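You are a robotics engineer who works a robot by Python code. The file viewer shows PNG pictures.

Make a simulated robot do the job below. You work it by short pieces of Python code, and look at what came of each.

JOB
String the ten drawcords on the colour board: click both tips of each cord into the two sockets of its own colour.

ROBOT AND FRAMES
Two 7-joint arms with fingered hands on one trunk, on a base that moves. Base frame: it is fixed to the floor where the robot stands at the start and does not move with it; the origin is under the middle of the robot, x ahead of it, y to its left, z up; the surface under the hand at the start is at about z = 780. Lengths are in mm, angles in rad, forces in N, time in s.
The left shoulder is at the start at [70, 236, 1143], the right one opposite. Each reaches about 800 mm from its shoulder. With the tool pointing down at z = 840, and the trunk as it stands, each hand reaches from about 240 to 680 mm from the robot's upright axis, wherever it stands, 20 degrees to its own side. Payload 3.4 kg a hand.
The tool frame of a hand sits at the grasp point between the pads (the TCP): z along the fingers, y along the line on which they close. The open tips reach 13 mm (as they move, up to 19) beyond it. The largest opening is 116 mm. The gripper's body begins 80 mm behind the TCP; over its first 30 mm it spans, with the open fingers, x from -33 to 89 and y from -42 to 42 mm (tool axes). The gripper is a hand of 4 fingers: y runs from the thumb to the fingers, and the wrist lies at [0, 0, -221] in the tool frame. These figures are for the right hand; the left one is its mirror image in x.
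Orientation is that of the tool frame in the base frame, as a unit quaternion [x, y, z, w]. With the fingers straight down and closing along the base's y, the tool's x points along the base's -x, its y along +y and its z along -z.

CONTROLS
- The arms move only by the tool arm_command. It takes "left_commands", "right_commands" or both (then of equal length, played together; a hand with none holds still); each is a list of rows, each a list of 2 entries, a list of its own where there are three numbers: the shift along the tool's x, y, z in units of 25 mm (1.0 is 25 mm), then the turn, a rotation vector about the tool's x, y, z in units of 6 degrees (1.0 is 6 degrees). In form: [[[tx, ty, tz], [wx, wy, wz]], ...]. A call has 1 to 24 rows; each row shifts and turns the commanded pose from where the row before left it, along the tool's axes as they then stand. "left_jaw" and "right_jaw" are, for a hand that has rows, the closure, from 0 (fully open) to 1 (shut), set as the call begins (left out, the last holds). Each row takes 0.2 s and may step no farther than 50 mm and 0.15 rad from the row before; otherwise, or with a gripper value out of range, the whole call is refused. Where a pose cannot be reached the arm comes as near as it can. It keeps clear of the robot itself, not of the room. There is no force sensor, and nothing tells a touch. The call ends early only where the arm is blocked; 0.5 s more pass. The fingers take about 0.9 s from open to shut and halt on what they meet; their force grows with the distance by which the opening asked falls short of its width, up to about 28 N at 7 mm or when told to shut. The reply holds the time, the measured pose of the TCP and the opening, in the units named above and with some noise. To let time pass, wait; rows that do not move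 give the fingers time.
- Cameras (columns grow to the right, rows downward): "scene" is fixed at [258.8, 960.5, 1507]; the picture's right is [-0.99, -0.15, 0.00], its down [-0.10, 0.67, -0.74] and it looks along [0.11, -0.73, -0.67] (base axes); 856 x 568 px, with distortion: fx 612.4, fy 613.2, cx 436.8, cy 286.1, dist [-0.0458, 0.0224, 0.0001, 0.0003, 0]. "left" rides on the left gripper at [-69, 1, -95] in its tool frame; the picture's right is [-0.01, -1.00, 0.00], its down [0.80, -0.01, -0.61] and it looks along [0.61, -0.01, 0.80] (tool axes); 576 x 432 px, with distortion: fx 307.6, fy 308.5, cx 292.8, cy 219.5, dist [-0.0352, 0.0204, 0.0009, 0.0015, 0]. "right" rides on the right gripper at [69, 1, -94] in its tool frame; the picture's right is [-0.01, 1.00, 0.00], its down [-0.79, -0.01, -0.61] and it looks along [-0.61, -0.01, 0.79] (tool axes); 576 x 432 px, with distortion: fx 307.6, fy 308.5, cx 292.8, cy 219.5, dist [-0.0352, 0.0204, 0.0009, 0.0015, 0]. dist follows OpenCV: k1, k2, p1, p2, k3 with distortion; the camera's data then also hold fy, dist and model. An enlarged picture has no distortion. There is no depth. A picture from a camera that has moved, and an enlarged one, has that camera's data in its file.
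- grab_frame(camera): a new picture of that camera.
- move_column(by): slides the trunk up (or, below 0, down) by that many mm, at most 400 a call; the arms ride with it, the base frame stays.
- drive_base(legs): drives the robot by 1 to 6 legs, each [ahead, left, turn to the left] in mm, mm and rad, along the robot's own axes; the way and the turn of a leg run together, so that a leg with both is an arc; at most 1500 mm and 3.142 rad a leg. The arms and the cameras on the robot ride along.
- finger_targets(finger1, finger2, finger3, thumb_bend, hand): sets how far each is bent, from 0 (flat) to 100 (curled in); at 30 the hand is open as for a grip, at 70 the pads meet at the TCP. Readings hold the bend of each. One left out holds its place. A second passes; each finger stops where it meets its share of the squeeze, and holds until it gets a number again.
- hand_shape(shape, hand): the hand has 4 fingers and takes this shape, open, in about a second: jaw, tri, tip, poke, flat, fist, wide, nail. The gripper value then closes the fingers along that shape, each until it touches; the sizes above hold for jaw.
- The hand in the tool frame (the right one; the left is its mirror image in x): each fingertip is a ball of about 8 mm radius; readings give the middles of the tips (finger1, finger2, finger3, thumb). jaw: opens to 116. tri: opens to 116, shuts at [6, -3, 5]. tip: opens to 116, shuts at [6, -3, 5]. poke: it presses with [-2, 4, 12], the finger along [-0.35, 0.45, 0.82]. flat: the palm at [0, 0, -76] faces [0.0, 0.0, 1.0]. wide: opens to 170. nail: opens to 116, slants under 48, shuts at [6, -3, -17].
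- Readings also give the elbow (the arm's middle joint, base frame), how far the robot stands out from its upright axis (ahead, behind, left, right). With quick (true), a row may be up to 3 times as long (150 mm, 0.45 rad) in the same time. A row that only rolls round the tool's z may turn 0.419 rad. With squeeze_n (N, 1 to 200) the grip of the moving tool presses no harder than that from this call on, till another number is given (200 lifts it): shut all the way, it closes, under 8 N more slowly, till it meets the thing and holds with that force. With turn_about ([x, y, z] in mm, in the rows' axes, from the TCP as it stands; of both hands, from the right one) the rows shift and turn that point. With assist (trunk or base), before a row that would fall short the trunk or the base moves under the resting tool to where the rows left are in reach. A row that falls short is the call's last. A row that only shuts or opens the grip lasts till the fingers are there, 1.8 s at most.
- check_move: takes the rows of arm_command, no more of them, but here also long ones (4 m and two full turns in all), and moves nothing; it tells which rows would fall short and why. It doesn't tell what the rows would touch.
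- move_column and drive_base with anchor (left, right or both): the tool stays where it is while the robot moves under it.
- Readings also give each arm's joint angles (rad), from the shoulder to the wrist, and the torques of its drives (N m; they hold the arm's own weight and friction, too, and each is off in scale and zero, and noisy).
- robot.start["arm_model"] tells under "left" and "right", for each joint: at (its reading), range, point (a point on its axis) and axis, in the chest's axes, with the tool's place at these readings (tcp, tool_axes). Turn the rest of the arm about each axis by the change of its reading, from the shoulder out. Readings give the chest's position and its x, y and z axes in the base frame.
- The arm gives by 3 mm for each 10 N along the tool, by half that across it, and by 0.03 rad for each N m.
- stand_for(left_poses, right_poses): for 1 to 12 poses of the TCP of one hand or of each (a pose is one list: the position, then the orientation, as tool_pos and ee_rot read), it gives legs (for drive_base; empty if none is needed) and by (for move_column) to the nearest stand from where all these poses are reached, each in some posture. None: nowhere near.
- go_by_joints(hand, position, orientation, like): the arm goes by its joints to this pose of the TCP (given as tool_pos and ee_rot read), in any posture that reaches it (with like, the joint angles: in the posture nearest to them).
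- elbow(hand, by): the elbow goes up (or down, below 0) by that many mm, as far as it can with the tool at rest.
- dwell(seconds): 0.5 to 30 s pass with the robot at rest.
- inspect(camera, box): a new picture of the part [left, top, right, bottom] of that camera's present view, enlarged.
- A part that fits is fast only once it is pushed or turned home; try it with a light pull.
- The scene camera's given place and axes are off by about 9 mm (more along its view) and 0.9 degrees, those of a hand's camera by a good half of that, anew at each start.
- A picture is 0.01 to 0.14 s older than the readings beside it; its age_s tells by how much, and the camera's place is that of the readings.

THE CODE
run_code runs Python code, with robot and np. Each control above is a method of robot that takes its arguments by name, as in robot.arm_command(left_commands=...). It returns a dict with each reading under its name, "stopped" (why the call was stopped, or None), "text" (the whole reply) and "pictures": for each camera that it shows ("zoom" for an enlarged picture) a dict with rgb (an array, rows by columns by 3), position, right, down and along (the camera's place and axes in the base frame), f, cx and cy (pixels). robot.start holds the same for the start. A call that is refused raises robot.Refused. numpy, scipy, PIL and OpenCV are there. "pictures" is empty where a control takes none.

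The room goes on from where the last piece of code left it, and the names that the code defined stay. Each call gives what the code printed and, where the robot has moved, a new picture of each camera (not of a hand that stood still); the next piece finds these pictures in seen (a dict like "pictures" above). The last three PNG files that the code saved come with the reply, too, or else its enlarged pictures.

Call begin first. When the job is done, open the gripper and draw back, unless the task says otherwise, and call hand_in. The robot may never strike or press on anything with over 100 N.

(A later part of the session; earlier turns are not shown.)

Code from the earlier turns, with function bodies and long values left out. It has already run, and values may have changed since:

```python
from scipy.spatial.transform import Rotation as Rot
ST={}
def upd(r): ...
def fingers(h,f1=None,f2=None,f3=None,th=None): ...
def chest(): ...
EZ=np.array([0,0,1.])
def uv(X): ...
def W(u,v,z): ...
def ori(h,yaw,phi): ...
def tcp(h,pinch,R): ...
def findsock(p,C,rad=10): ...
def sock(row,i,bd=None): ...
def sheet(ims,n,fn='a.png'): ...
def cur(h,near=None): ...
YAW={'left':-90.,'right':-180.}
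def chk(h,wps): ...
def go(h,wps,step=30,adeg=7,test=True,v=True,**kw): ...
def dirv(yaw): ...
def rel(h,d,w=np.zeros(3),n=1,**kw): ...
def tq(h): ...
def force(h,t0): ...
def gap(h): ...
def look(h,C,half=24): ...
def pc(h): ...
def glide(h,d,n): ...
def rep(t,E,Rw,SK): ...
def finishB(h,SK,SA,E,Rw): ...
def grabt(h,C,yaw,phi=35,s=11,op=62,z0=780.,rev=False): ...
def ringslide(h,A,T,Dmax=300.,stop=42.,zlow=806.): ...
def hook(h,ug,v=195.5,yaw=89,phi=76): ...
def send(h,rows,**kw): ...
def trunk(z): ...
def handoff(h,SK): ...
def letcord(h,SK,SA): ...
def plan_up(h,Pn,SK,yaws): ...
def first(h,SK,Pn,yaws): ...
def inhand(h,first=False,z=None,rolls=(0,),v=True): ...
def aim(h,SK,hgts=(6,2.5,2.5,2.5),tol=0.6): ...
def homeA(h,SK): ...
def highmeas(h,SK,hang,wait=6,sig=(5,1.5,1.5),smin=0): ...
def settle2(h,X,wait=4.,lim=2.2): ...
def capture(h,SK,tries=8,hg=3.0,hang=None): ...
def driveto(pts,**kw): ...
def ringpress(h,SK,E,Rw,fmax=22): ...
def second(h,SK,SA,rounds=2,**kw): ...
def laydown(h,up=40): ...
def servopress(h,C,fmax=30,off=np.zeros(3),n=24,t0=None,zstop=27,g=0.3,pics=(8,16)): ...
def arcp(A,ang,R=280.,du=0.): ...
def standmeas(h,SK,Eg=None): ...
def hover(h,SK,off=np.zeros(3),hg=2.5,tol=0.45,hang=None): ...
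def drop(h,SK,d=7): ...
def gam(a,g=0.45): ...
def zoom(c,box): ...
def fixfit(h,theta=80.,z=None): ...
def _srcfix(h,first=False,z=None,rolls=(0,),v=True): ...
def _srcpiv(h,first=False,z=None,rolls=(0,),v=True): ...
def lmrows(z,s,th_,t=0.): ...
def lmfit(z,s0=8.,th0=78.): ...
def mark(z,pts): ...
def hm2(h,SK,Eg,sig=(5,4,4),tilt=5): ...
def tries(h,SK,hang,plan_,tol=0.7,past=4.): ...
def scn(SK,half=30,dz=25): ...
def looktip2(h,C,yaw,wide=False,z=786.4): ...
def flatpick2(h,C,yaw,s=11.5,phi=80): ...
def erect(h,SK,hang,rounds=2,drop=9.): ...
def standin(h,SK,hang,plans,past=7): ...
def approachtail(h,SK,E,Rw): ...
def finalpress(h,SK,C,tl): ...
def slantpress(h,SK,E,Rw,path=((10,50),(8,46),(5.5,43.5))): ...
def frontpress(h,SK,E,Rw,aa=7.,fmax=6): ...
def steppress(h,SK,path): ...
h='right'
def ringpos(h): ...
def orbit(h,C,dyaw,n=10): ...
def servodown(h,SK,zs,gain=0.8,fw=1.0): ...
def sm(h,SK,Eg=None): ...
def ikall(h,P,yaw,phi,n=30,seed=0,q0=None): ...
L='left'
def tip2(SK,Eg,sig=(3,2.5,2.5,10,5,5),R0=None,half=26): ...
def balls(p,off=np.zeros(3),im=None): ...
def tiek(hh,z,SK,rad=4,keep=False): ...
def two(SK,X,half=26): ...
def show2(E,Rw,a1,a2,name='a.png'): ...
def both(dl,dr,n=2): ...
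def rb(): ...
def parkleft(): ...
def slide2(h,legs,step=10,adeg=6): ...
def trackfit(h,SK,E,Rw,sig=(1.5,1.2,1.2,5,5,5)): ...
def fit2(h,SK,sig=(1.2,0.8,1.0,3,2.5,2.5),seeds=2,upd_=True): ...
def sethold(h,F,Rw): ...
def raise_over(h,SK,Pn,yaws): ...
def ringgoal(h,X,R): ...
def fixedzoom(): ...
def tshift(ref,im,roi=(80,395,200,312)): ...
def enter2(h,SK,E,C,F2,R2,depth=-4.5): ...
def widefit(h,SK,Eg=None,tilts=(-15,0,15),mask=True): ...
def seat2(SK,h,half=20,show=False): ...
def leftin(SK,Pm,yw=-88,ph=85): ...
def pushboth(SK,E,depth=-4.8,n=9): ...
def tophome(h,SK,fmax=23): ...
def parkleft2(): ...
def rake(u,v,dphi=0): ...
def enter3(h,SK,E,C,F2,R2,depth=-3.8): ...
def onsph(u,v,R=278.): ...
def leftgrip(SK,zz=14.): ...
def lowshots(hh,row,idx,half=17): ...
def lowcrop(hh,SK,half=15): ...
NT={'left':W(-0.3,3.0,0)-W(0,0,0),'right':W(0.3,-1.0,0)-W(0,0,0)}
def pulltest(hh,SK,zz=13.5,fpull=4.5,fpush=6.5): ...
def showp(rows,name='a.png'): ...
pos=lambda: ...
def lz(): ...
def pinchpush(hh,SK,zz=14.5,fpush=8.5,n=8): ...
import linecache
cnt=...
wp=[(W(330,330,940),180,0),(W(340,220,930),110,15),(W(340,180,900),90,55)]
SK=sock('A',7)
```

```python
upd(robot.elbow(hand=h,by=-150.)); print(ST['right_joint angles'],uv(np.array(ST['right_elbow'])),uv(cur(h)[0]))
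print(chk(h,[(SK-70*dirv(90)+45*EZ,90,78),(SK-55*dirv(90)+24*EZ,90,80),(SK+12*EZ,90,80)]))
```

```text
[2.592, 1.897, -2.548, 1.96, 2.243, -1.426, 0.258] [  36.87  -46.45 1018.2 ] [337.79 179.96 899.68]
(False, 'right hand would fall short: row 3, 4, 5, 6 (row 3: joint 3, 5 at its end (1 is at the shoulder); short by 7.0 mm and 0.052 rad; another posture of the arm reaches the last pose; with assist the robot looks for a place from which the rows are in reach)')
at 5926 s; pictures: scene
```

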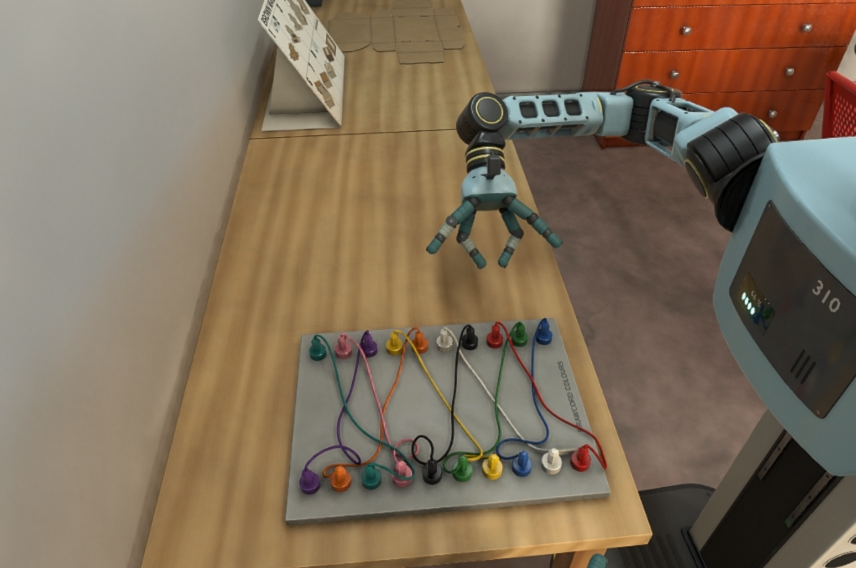

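```python
upd(robot.elbow(hand=h,by=85.))
go(h,[(W(340,170,990),90,55)])
P1=W(340,150,960); o=ikall(h,P1,90,75,q0=np.array([-0.22,0.77,0.15,1.74,2.18,-1.5,0.01])); print(o)
R1=ori(h,90,75); p1=tcp(h,P1,R1)
r=upd(robot.go_by_joints(hand=h,position=[float(x) for x in p1],orientation=[float(x) for x in Rot.from_matrix(R1).as_quat()],like=[float(x) for x in o[0][1]]))
YAW[h]=cur(h,90)[1]
print(r['stopped'],ST['right_joint angles'],uv(np.array(ST['right_elbow'])),uv(cur(h)[0]),cur(h,90)[1:])
print(chk(h,[(SK-70*dirv(90)+45*EZ,90,78),(SK-55*dirv(90)+24*EZ,90,80),(SK+12*EZ,90,80)]))
```

```text
right pinch [338.48 170.11 989.49] err [-1.52  0.11 -0.51] yaw 90.1 phi 54.7 q [ 1.58  1.73 -1.44  1.93  2.54 -1.43  0.26] elb [  39.  -55. 1092.]
[(np.float64(0.3046755350086834), array([-0.21,  1.03,  0.51,  1.72,  2.4 , -1.7 ,  0.28]), array([ 48., -21., 959.]))]
None [-0.401, 1.152, 0.567, 1.737, 2.525, -1.616, 0.176] [ 36.86 -39.22 988.8 ] [339.85 150.18 959.88] (np.float64(89.94818565009395), np.float64(75.06427324616311))
(True, 'every row is in reach')
at 5933 s; pictures: scene, right
```

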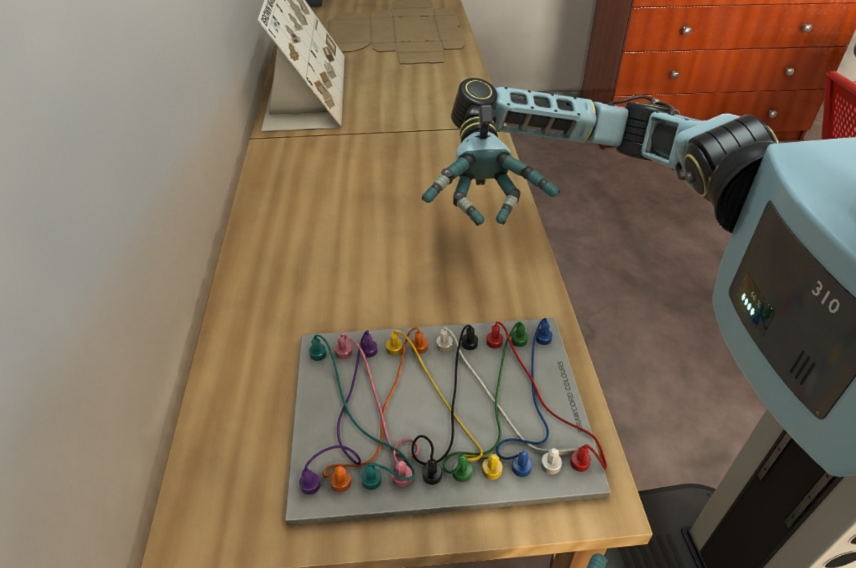

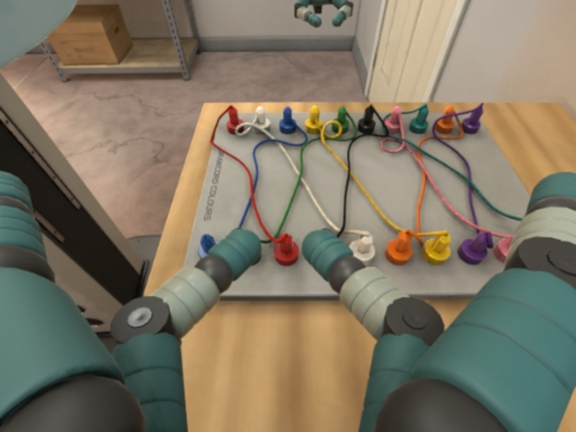

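```python
go(h,[(SK-80*dirv(90)+70*EZ,90,78)]); go(h,[(SK-55*dirv(90)+24*EZ,90,80)],step=15)
ims=[lowcrop(h,sock('A',i)) for i in (9,8,7,6,5)]
sheet(ims,5)
z=look(h,SK+8*EZ,26); C,sc=findsock(z,SK+NT[h],4.0); print(uv(C-SK),sc)
```

```text
right pinch [338.02 167.88 874.38] err [ 0.08  0.37 -1.61] yaw 90.1 phi 78.1 q [-0.36  1.06  0.32  1.67  2.45 -1.56 -0.04] elb [ 35. -24. 965.]
right pinch [337.54 192.93 832.3 ] err [-0.41  0.42  2.31] yaw 89.8 phi 79.8 q [-0.29  0.98  0.17  1.64  2.4  -1.52 -0.11] elb [ 32.  -9. 940.]
[ 1.1  -0.28  0.  ] 14.030321
at 5935 s; pictures: scene, right, a.png
```

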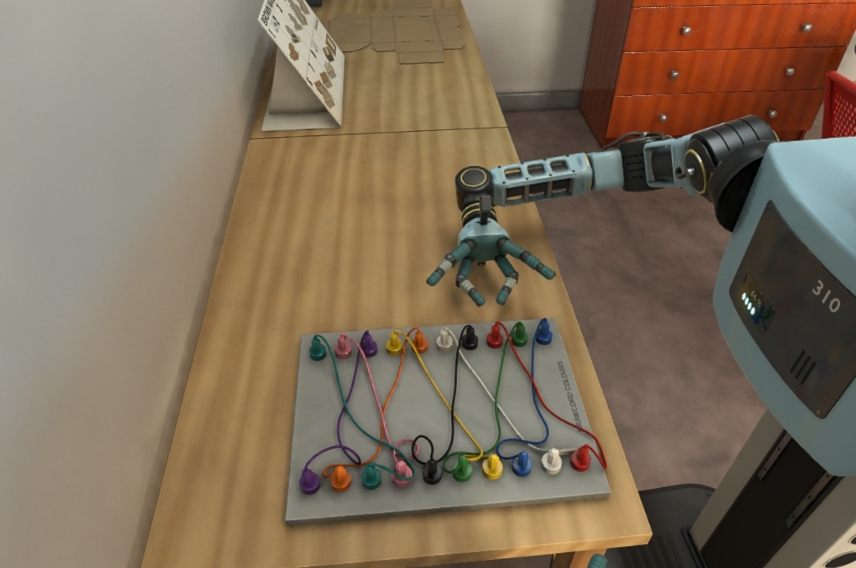

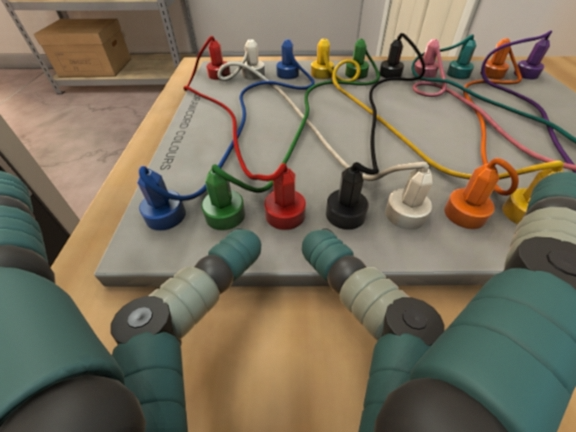

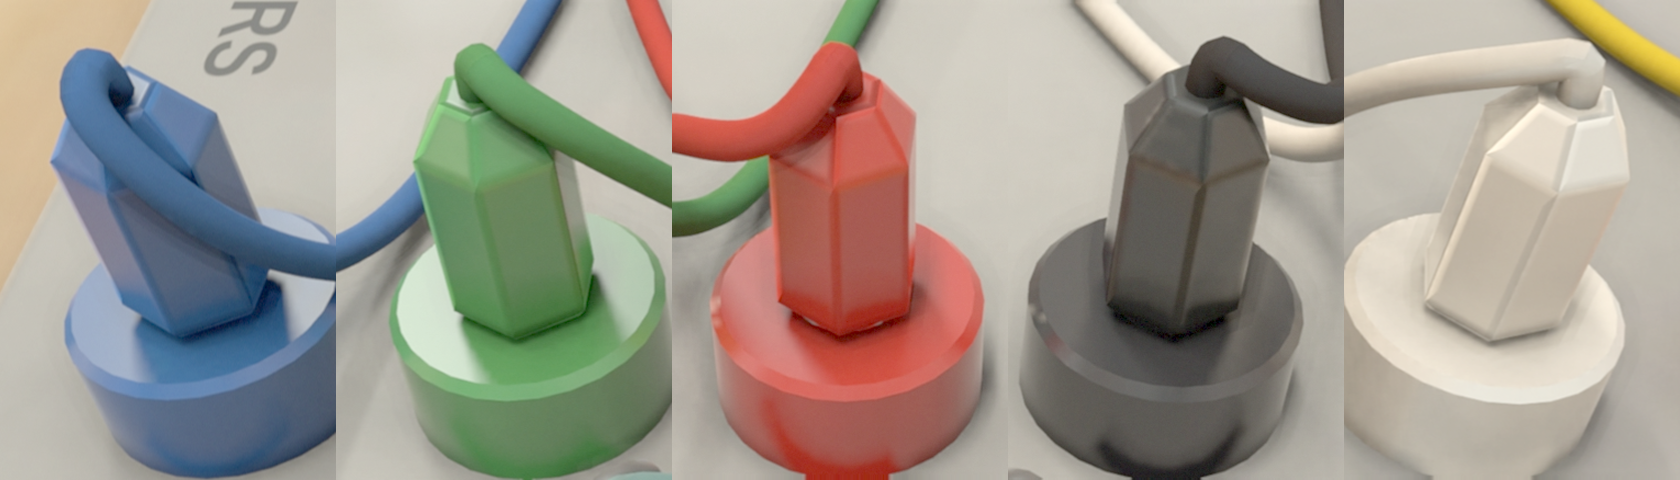

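```python
ims=pinchpush(h,SK,fpush=9,n=9)
sheet(ims,3)
```

```text
off [1.  0.6 0. ]
 gap 25.8 push 14.7/-1.1 14.3/-3.8 13.7/-6.2 13.4/-7.4 12.1/-8.5 10.4/-8.3 10.1/-8.6 9.3/-8.7 7.4/-8.8
at 5952 s; pictures: scene, right, a.png
```

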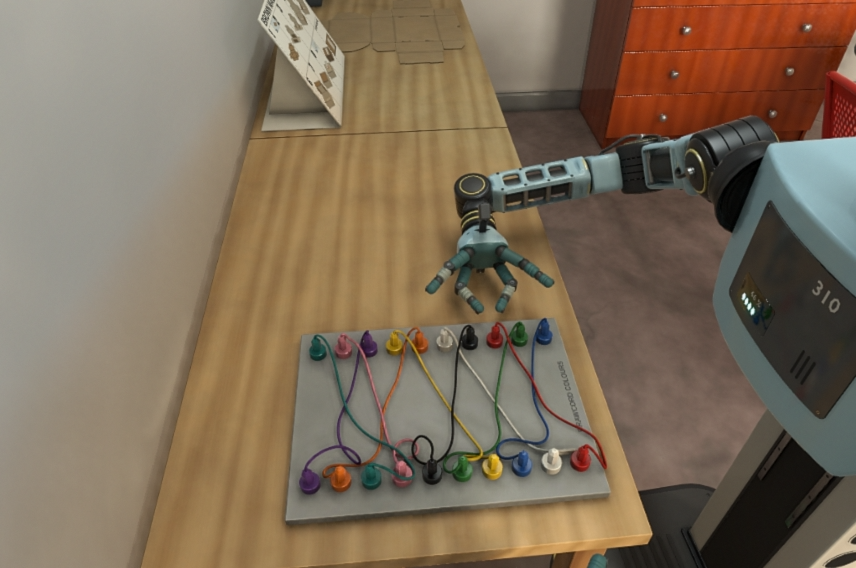

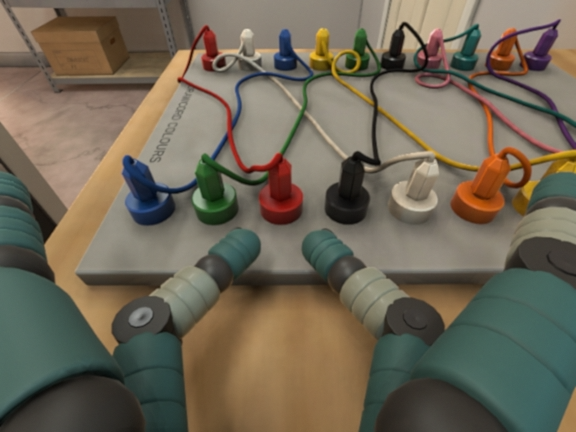

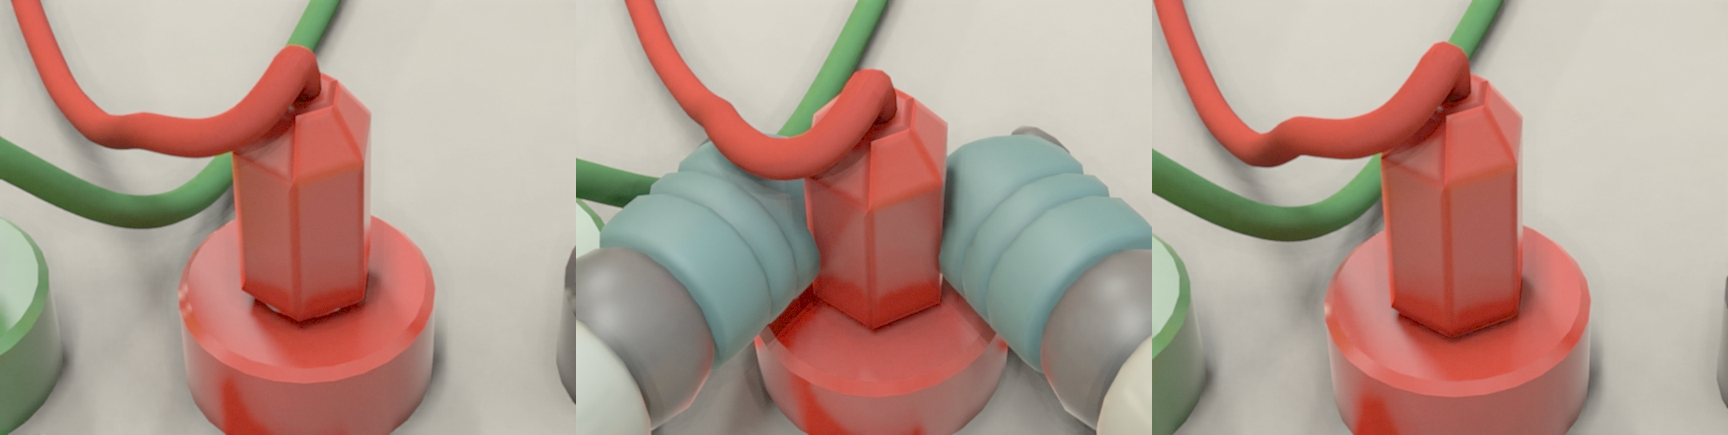

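```python
ims=[]
for i in [9,6]:
    SK=sock('A',i)
    go(h,[(SK-55*dirv(90)+24*EZ,90,80)],step=20)
    ims+=pinchpush(h,SK,fpush=9,n=8)
sheet(ims,3)
```

```text
right pinch [258.81 191.3  828.31] err [-1.2  -0.7  -1.68] yaw 90.2 phi 80.0 q [-0.73  0.89  0.49  1.87  2.39 -1.54 -0.17] elb [-37.  -6. 957.]
off [ 0.2 -0.7  0. ]
 gap 24.5 push 14.8/-3.2 14.6/-4.2 13.3/-6.3 12.1/-9.0 12.4/-9.7
right pinch [378.67 192.48 830.61] err [ 1.76 -0.27  0.62] yaw 90.5 phi 80.2 q [-0.02  0.97 -0.04  1.48  2.38 -1.55 -0.1 ] elb [ 76.  -2. 935.]
off [-0.1 -0.1  0. ]
 gap 22.1 push 14.3/-1.4 13.9/-3.9 13.0/-6.1 12.8/-7.6 12.5/-9.3
at 5987 s; pictures: scene, right, a.png
```

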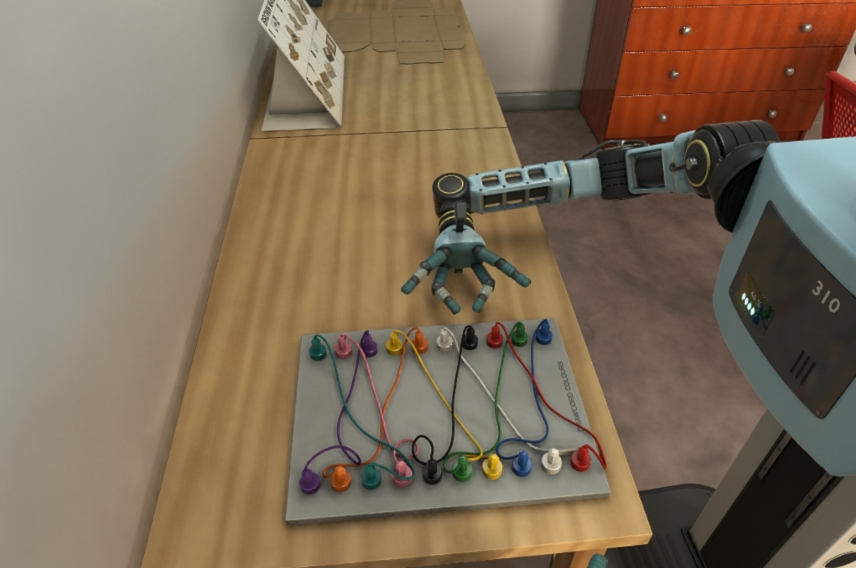

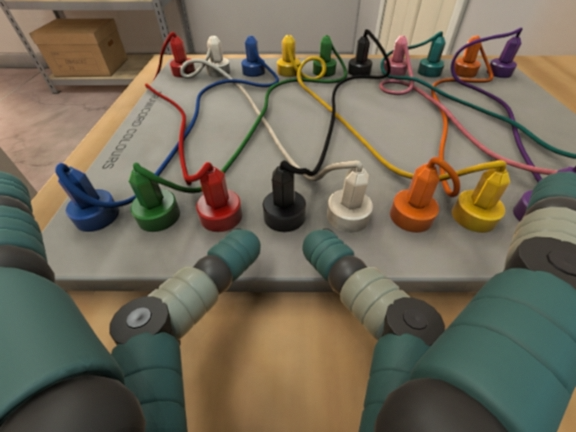

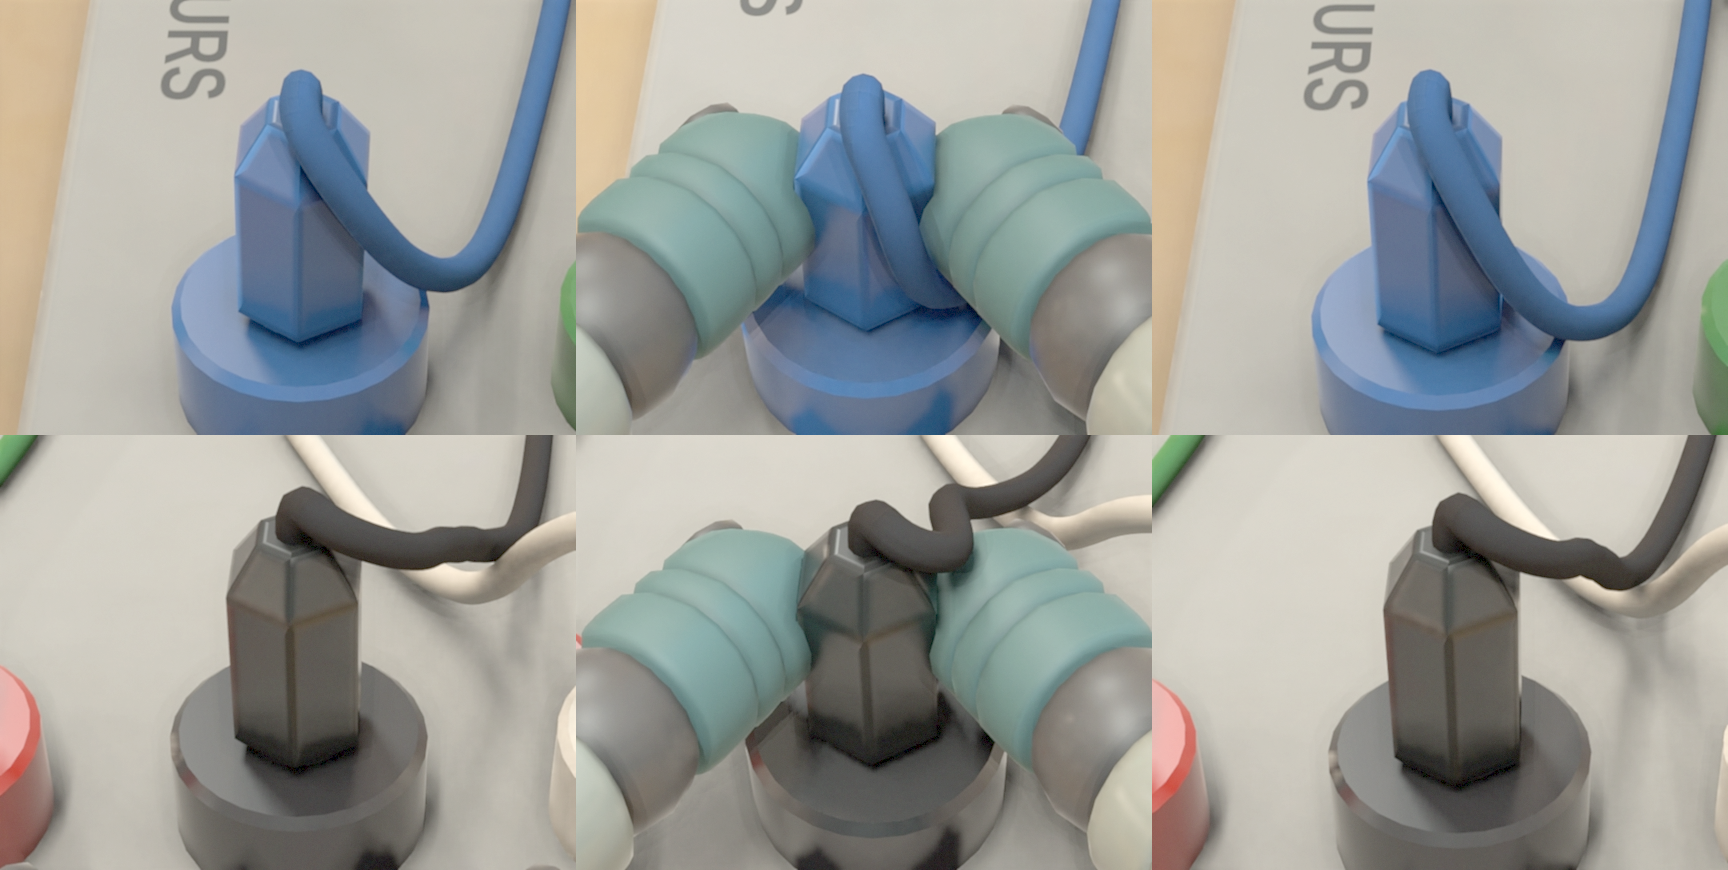

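```python
go(L,[(W(400,590,850),-88,92)],v=False)
ims=[lowcrop(L,sock('A',i)) for i in range(10)]
sheet(ims,5)
for i in (5,4,3,2):
    S=sock('A',i); print(i,chk(h,[(S-55*dirv(90)+24*EZ,90,80),(S+10*EZ,90,80)]))
```

```text
5 (True, 'every row is in reach')
4 (True, 'every row is in reach')
3 (True, 'every row is in reach')
2 (False, 'right hand would fall short: row 4 (row 4: the arm is stretched; short by 9.0 mm and 0.0 rad; another posture of the arm reaches the last pose; with assist the robot looks for a place from which the rows are in reach)')
at 5988 s; pictures: scene, left, a.png
```

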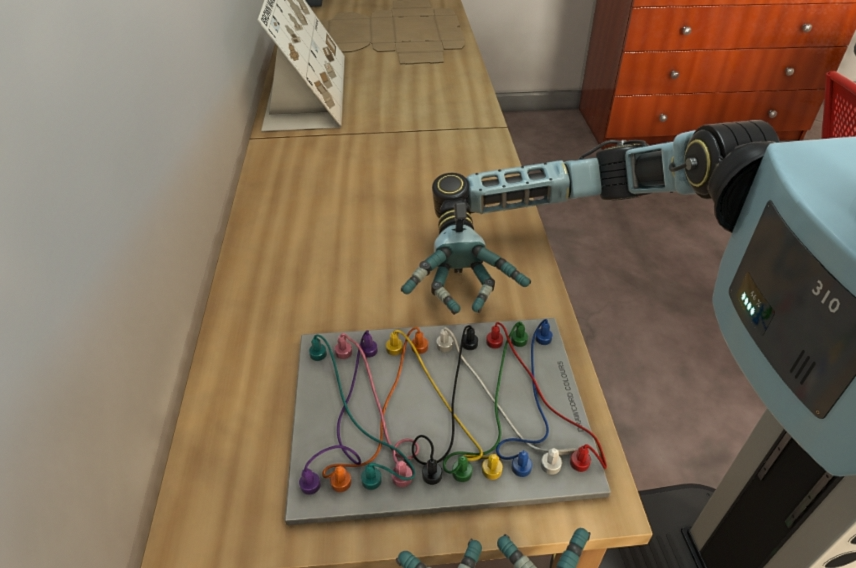

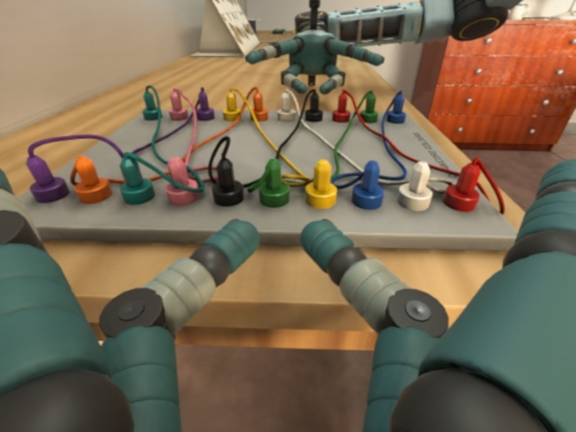

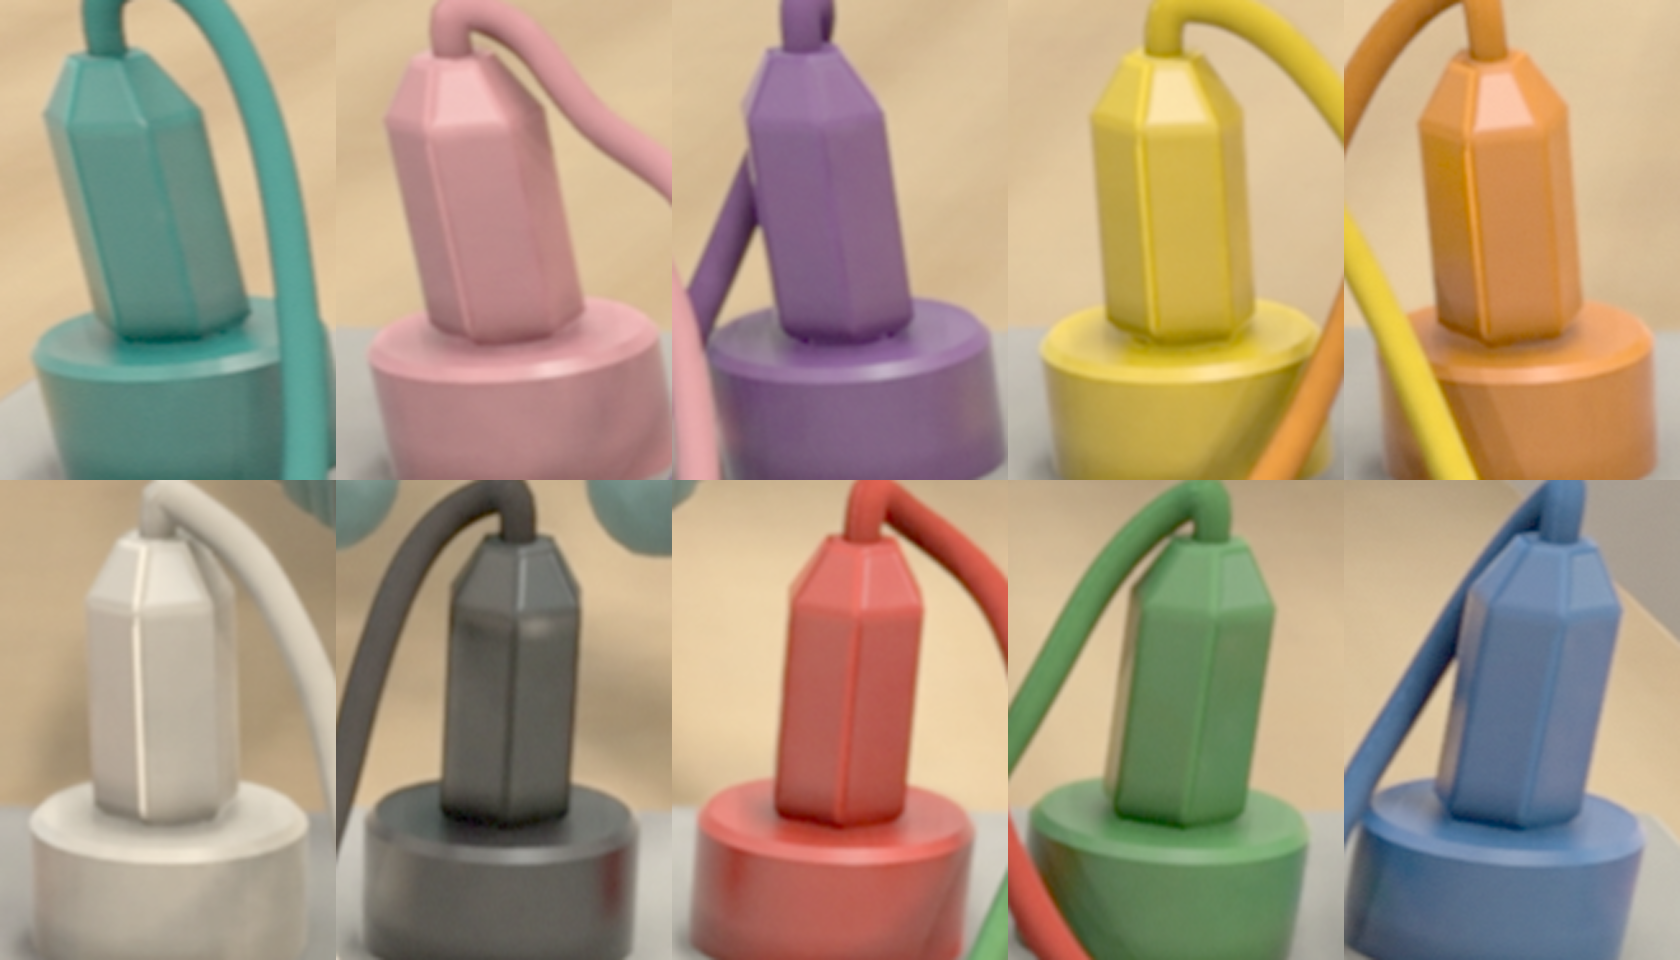

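```python
ims=[]
for i in [5,4]:
    SK=sock('A',i)
    go(h,[(SK-55*dirv(90)+24*EZ,90,80)],step=20)
    ims+=pinchpush(h,SK,fpush=8.7,n=7)
sheet(ims,3)
```

```text
right pinch [413.24 194.26 829.51] err [-2.64  1.27 -0.48] yaw 89.9 phi 80.2 q [ 0.2   0.91 -0.15  1.31  2.31 -1.6  -0.07] elb [112.  11. 928.]
off [ 0.6 -0.7  0. ]
 gap 24.5 push 15.1/-2.6 13.3/-6.2 13.4/-6.8 13.7/-8.8
right pinch [455.02 192.71 831.6 ] err [ 0.18 -0.54  1.61] yaw 90.2 phi 79.7 q [ 0.44  0.82 -0.26  1.09  2.23 -1.68 -0.09] elb [156.  31. 930.]
off [-0.2  0.7  0. ]
 gap 23.1 push 15.4/-1.7 14.4/-4.6 13.9/-7.6 14.5/-8.2 12.7/-9.3
at 6020 s; pictures: scene, right, a.png
```

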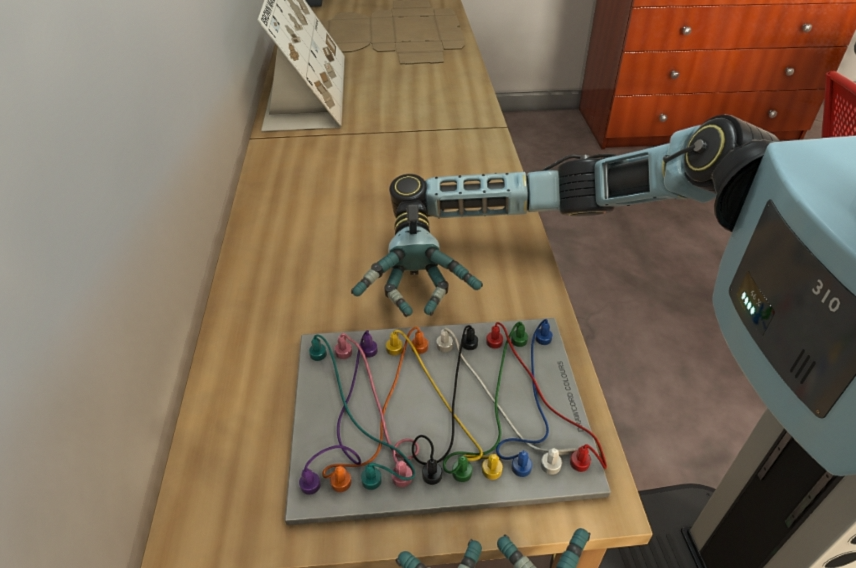

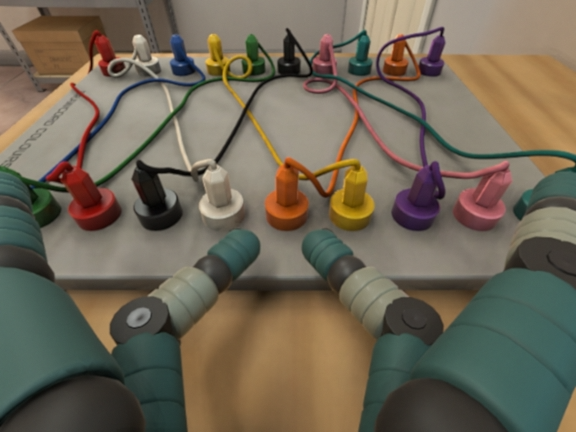

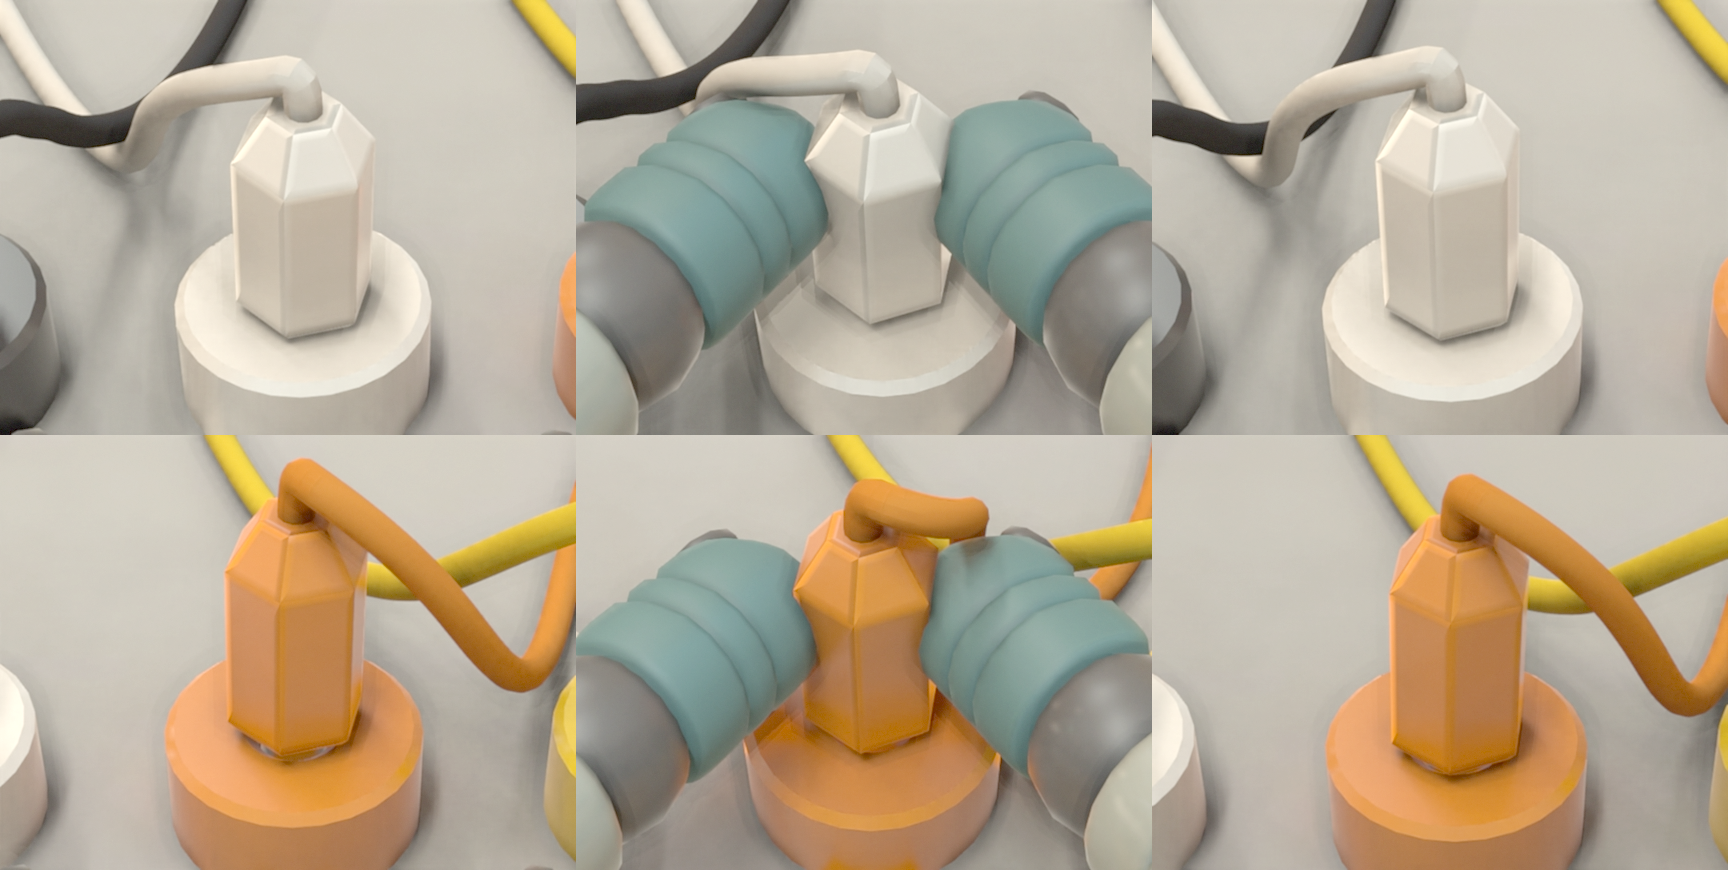

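```python
SK=sock('A',4); a=dirv(YAW[h]); posr=lambda: ringpos(h)
glide(h,SK-50*a+22*EZ-posr(),6)
glide(h,SK-14*a+15*EZ-posr(),6); glide(h,SK+0.3*a+15*EZ-posr(),5)
fingers(h,f2=72,f3=72); fingers(h,f2=74,f3=74); t0=tq(h); print(gap(h))
ims=[look(h,SK+10*EZ,20)['rgb']]
for k in range(5):
    rel(h,-1.0*EZ-0.5*a); f=force(h,t0); print(uv(posr()-SK).round(1),f.round(1),gap(h)); ims.append(look(h,SK+10*EZ,20)['rgb'])
    if -f[2]>9.5 or gap(h)<21: break
sheet(ims,3)
```

```text
23.6
[ 0.7  0.2 13.6] [ 0.4  0.2 -0.7] 23.6
[ 0.7  0.1 13.5] [-0.2 -0.3 -2.3] 23.6
[-1.2 -1.1 12.2] [-0.2  0.1 -5.7] 23.6
[-1.1 -1.1 11.9] [-0.4 -0.1 -7.3] 23.6
[-1.2 -1.1 11.7] [-0.7 -1.5 -7.2] 23.6
at 6028 s; pictures: scene, right, a.png
```

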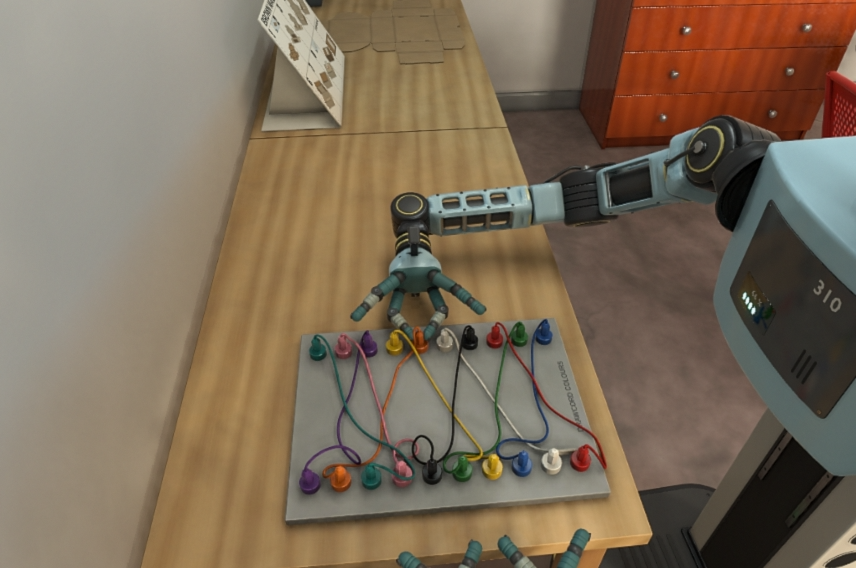

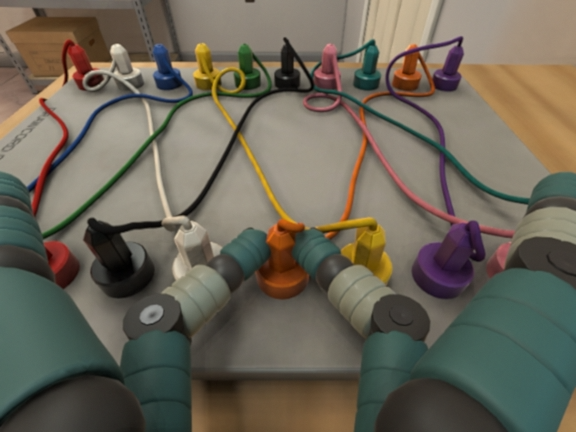

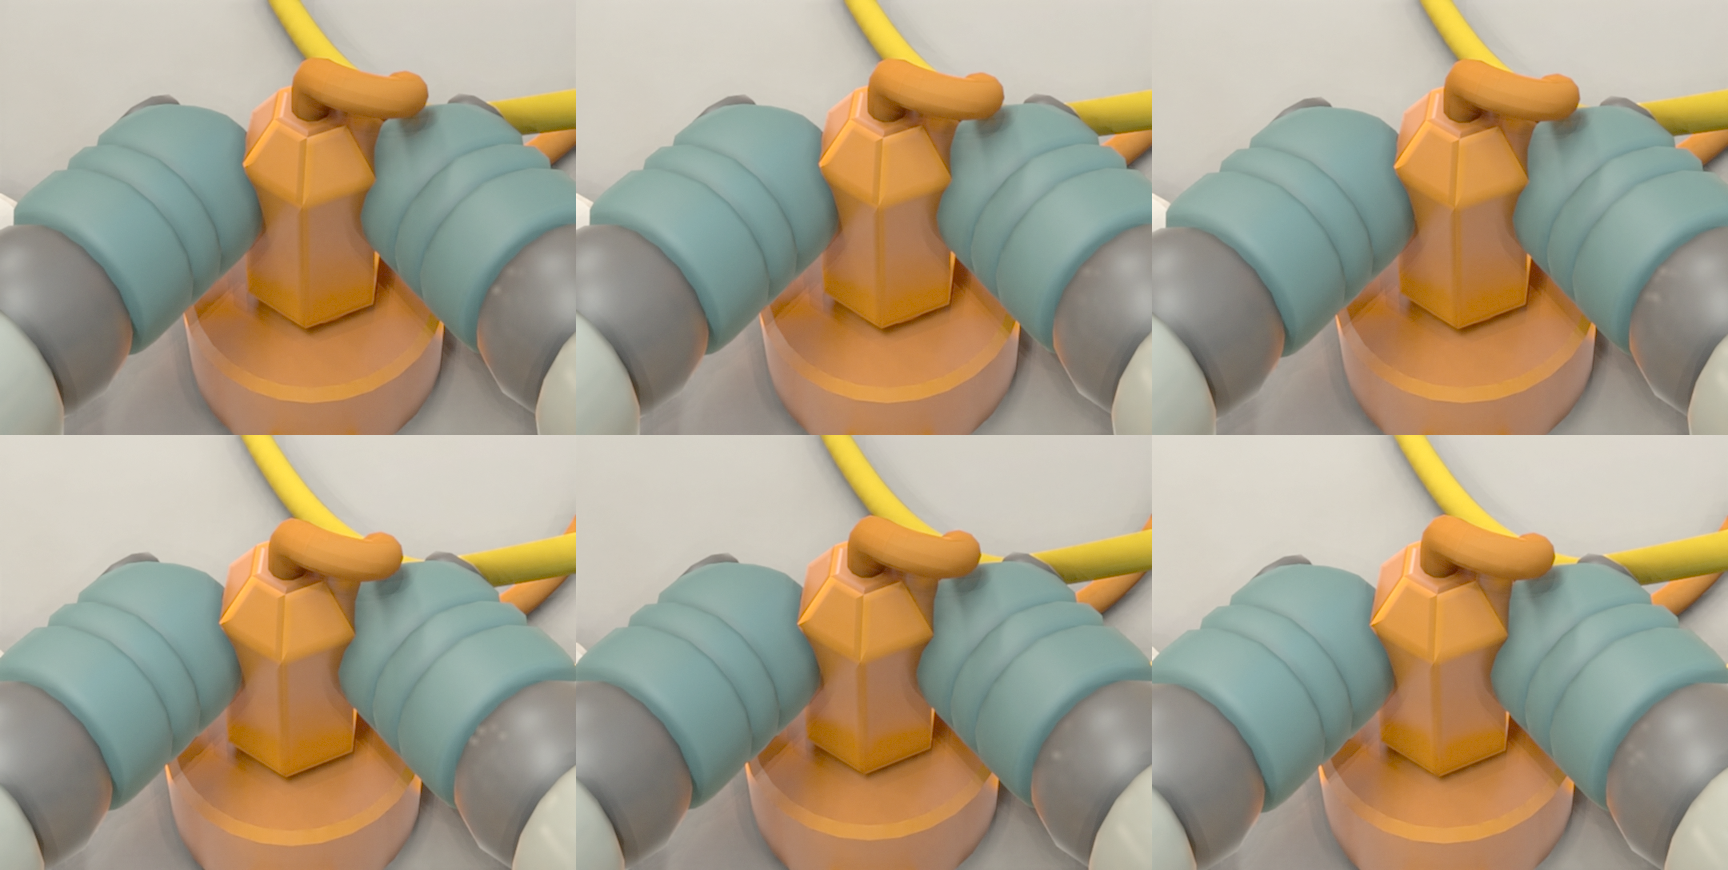

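```python
rel(h,-1.0*EZ); print(force(h,t0).round(1)); rel(h,1.2*EZ+0.3*a)
fingers(h,f2=71,f3=71); fingers(h,f2=64,f3=64); glide(h,-15*a+5*EZ,5); glide(h,-35*a+4*EZ,8)
ims=[lowcrop(h,sock('A',i)) for i in (6,5,4,3,2)]+[lowcrop(L,sock('A',i)) for i in (6,5,4,3,2)]
sheet(ims,5)
```

```text
[-0.5 -1.1 -8.6]
at 6034 s; pictures: scene, right, a.png
```

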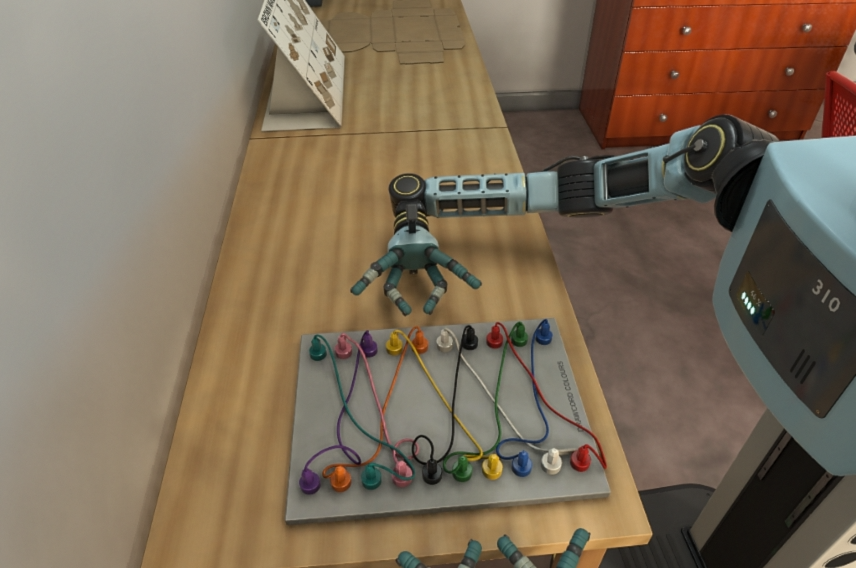

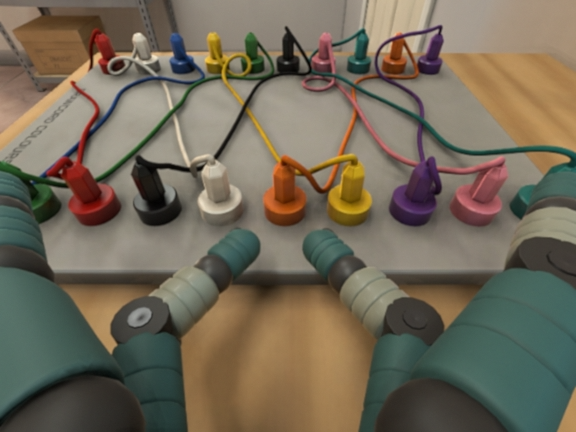

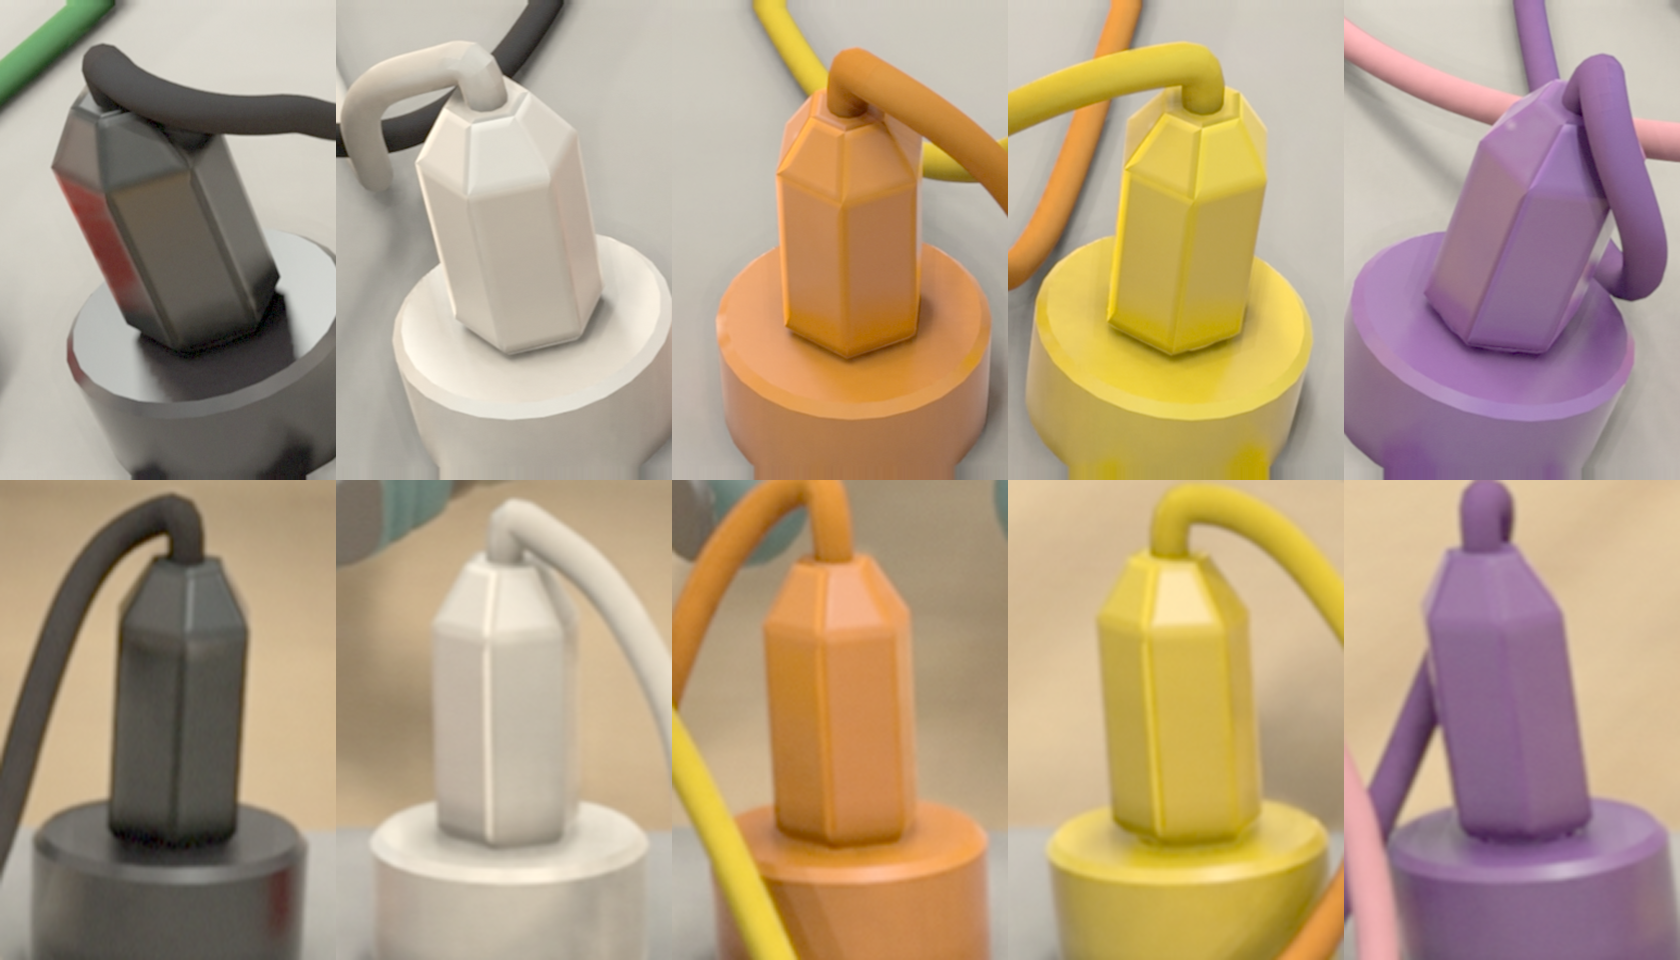

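```python
ims=[]
for i,yw in [(3,86),(2,81)]:
    SK=sock('A',i); print(chk(h,[(SK-55*dirv(yw)+24*EZ,yw,80),(SK+8*EZ,yw,80)]))
    ok,_t=chk(h,[(SK-55*dirv(yw)+24*EZ,yw,80),(SK+8*EZ,yw,80)])
    if not ok: break
    go(h,[(SK-55*dirv(yw)+24*EZ,yw,80)],step=20)
    ims+=pinchpush(h,SK,fpush=8.7,n=7)
sheet(ims,3)
sheet([lowcrop(h,sock('A',i)) for i in (4,3,2,1,0)]+[lowcrop(L,sock('A',i)) for i in (4,3,2,1,0)],5,'b.png')
```

```text
(True, 'every row is in reach')
right pinch [490.42 193.37 830.91] err [ 0.45 -0.26  0.92] yaw 86.1 phi 80.1 q [ 0.55  0.75 -0.27  0.95  2.17 -1.66 -0.09] elb [181.  47. 934.]
off [ 0.1 -1.8  0. ]
 gap 23.5 push 14.8/-1.0 13.6/-5.9 13.2/-6.9 13.6/-9.4
(True, 'every row is in reach')
right pinch [525.22 197.04 830.61] err [1.05 2.62 0.62] yaw 81.3 phi 80.1 q [ 0.66  0.7  -0.3   0.83  2.13 -1.61 -0.1 ] elb [204.  60. 941.]
off [-0.3 -1.1  0. ]
 gap 27.1 push 15.0/-2.1 14.9/-3.2 14.6/-4.6 14.1/-7.4 12.6/-8.0 11.9/-9.1
at 6068 s; pictures: scene, right, a.png, b.png
```

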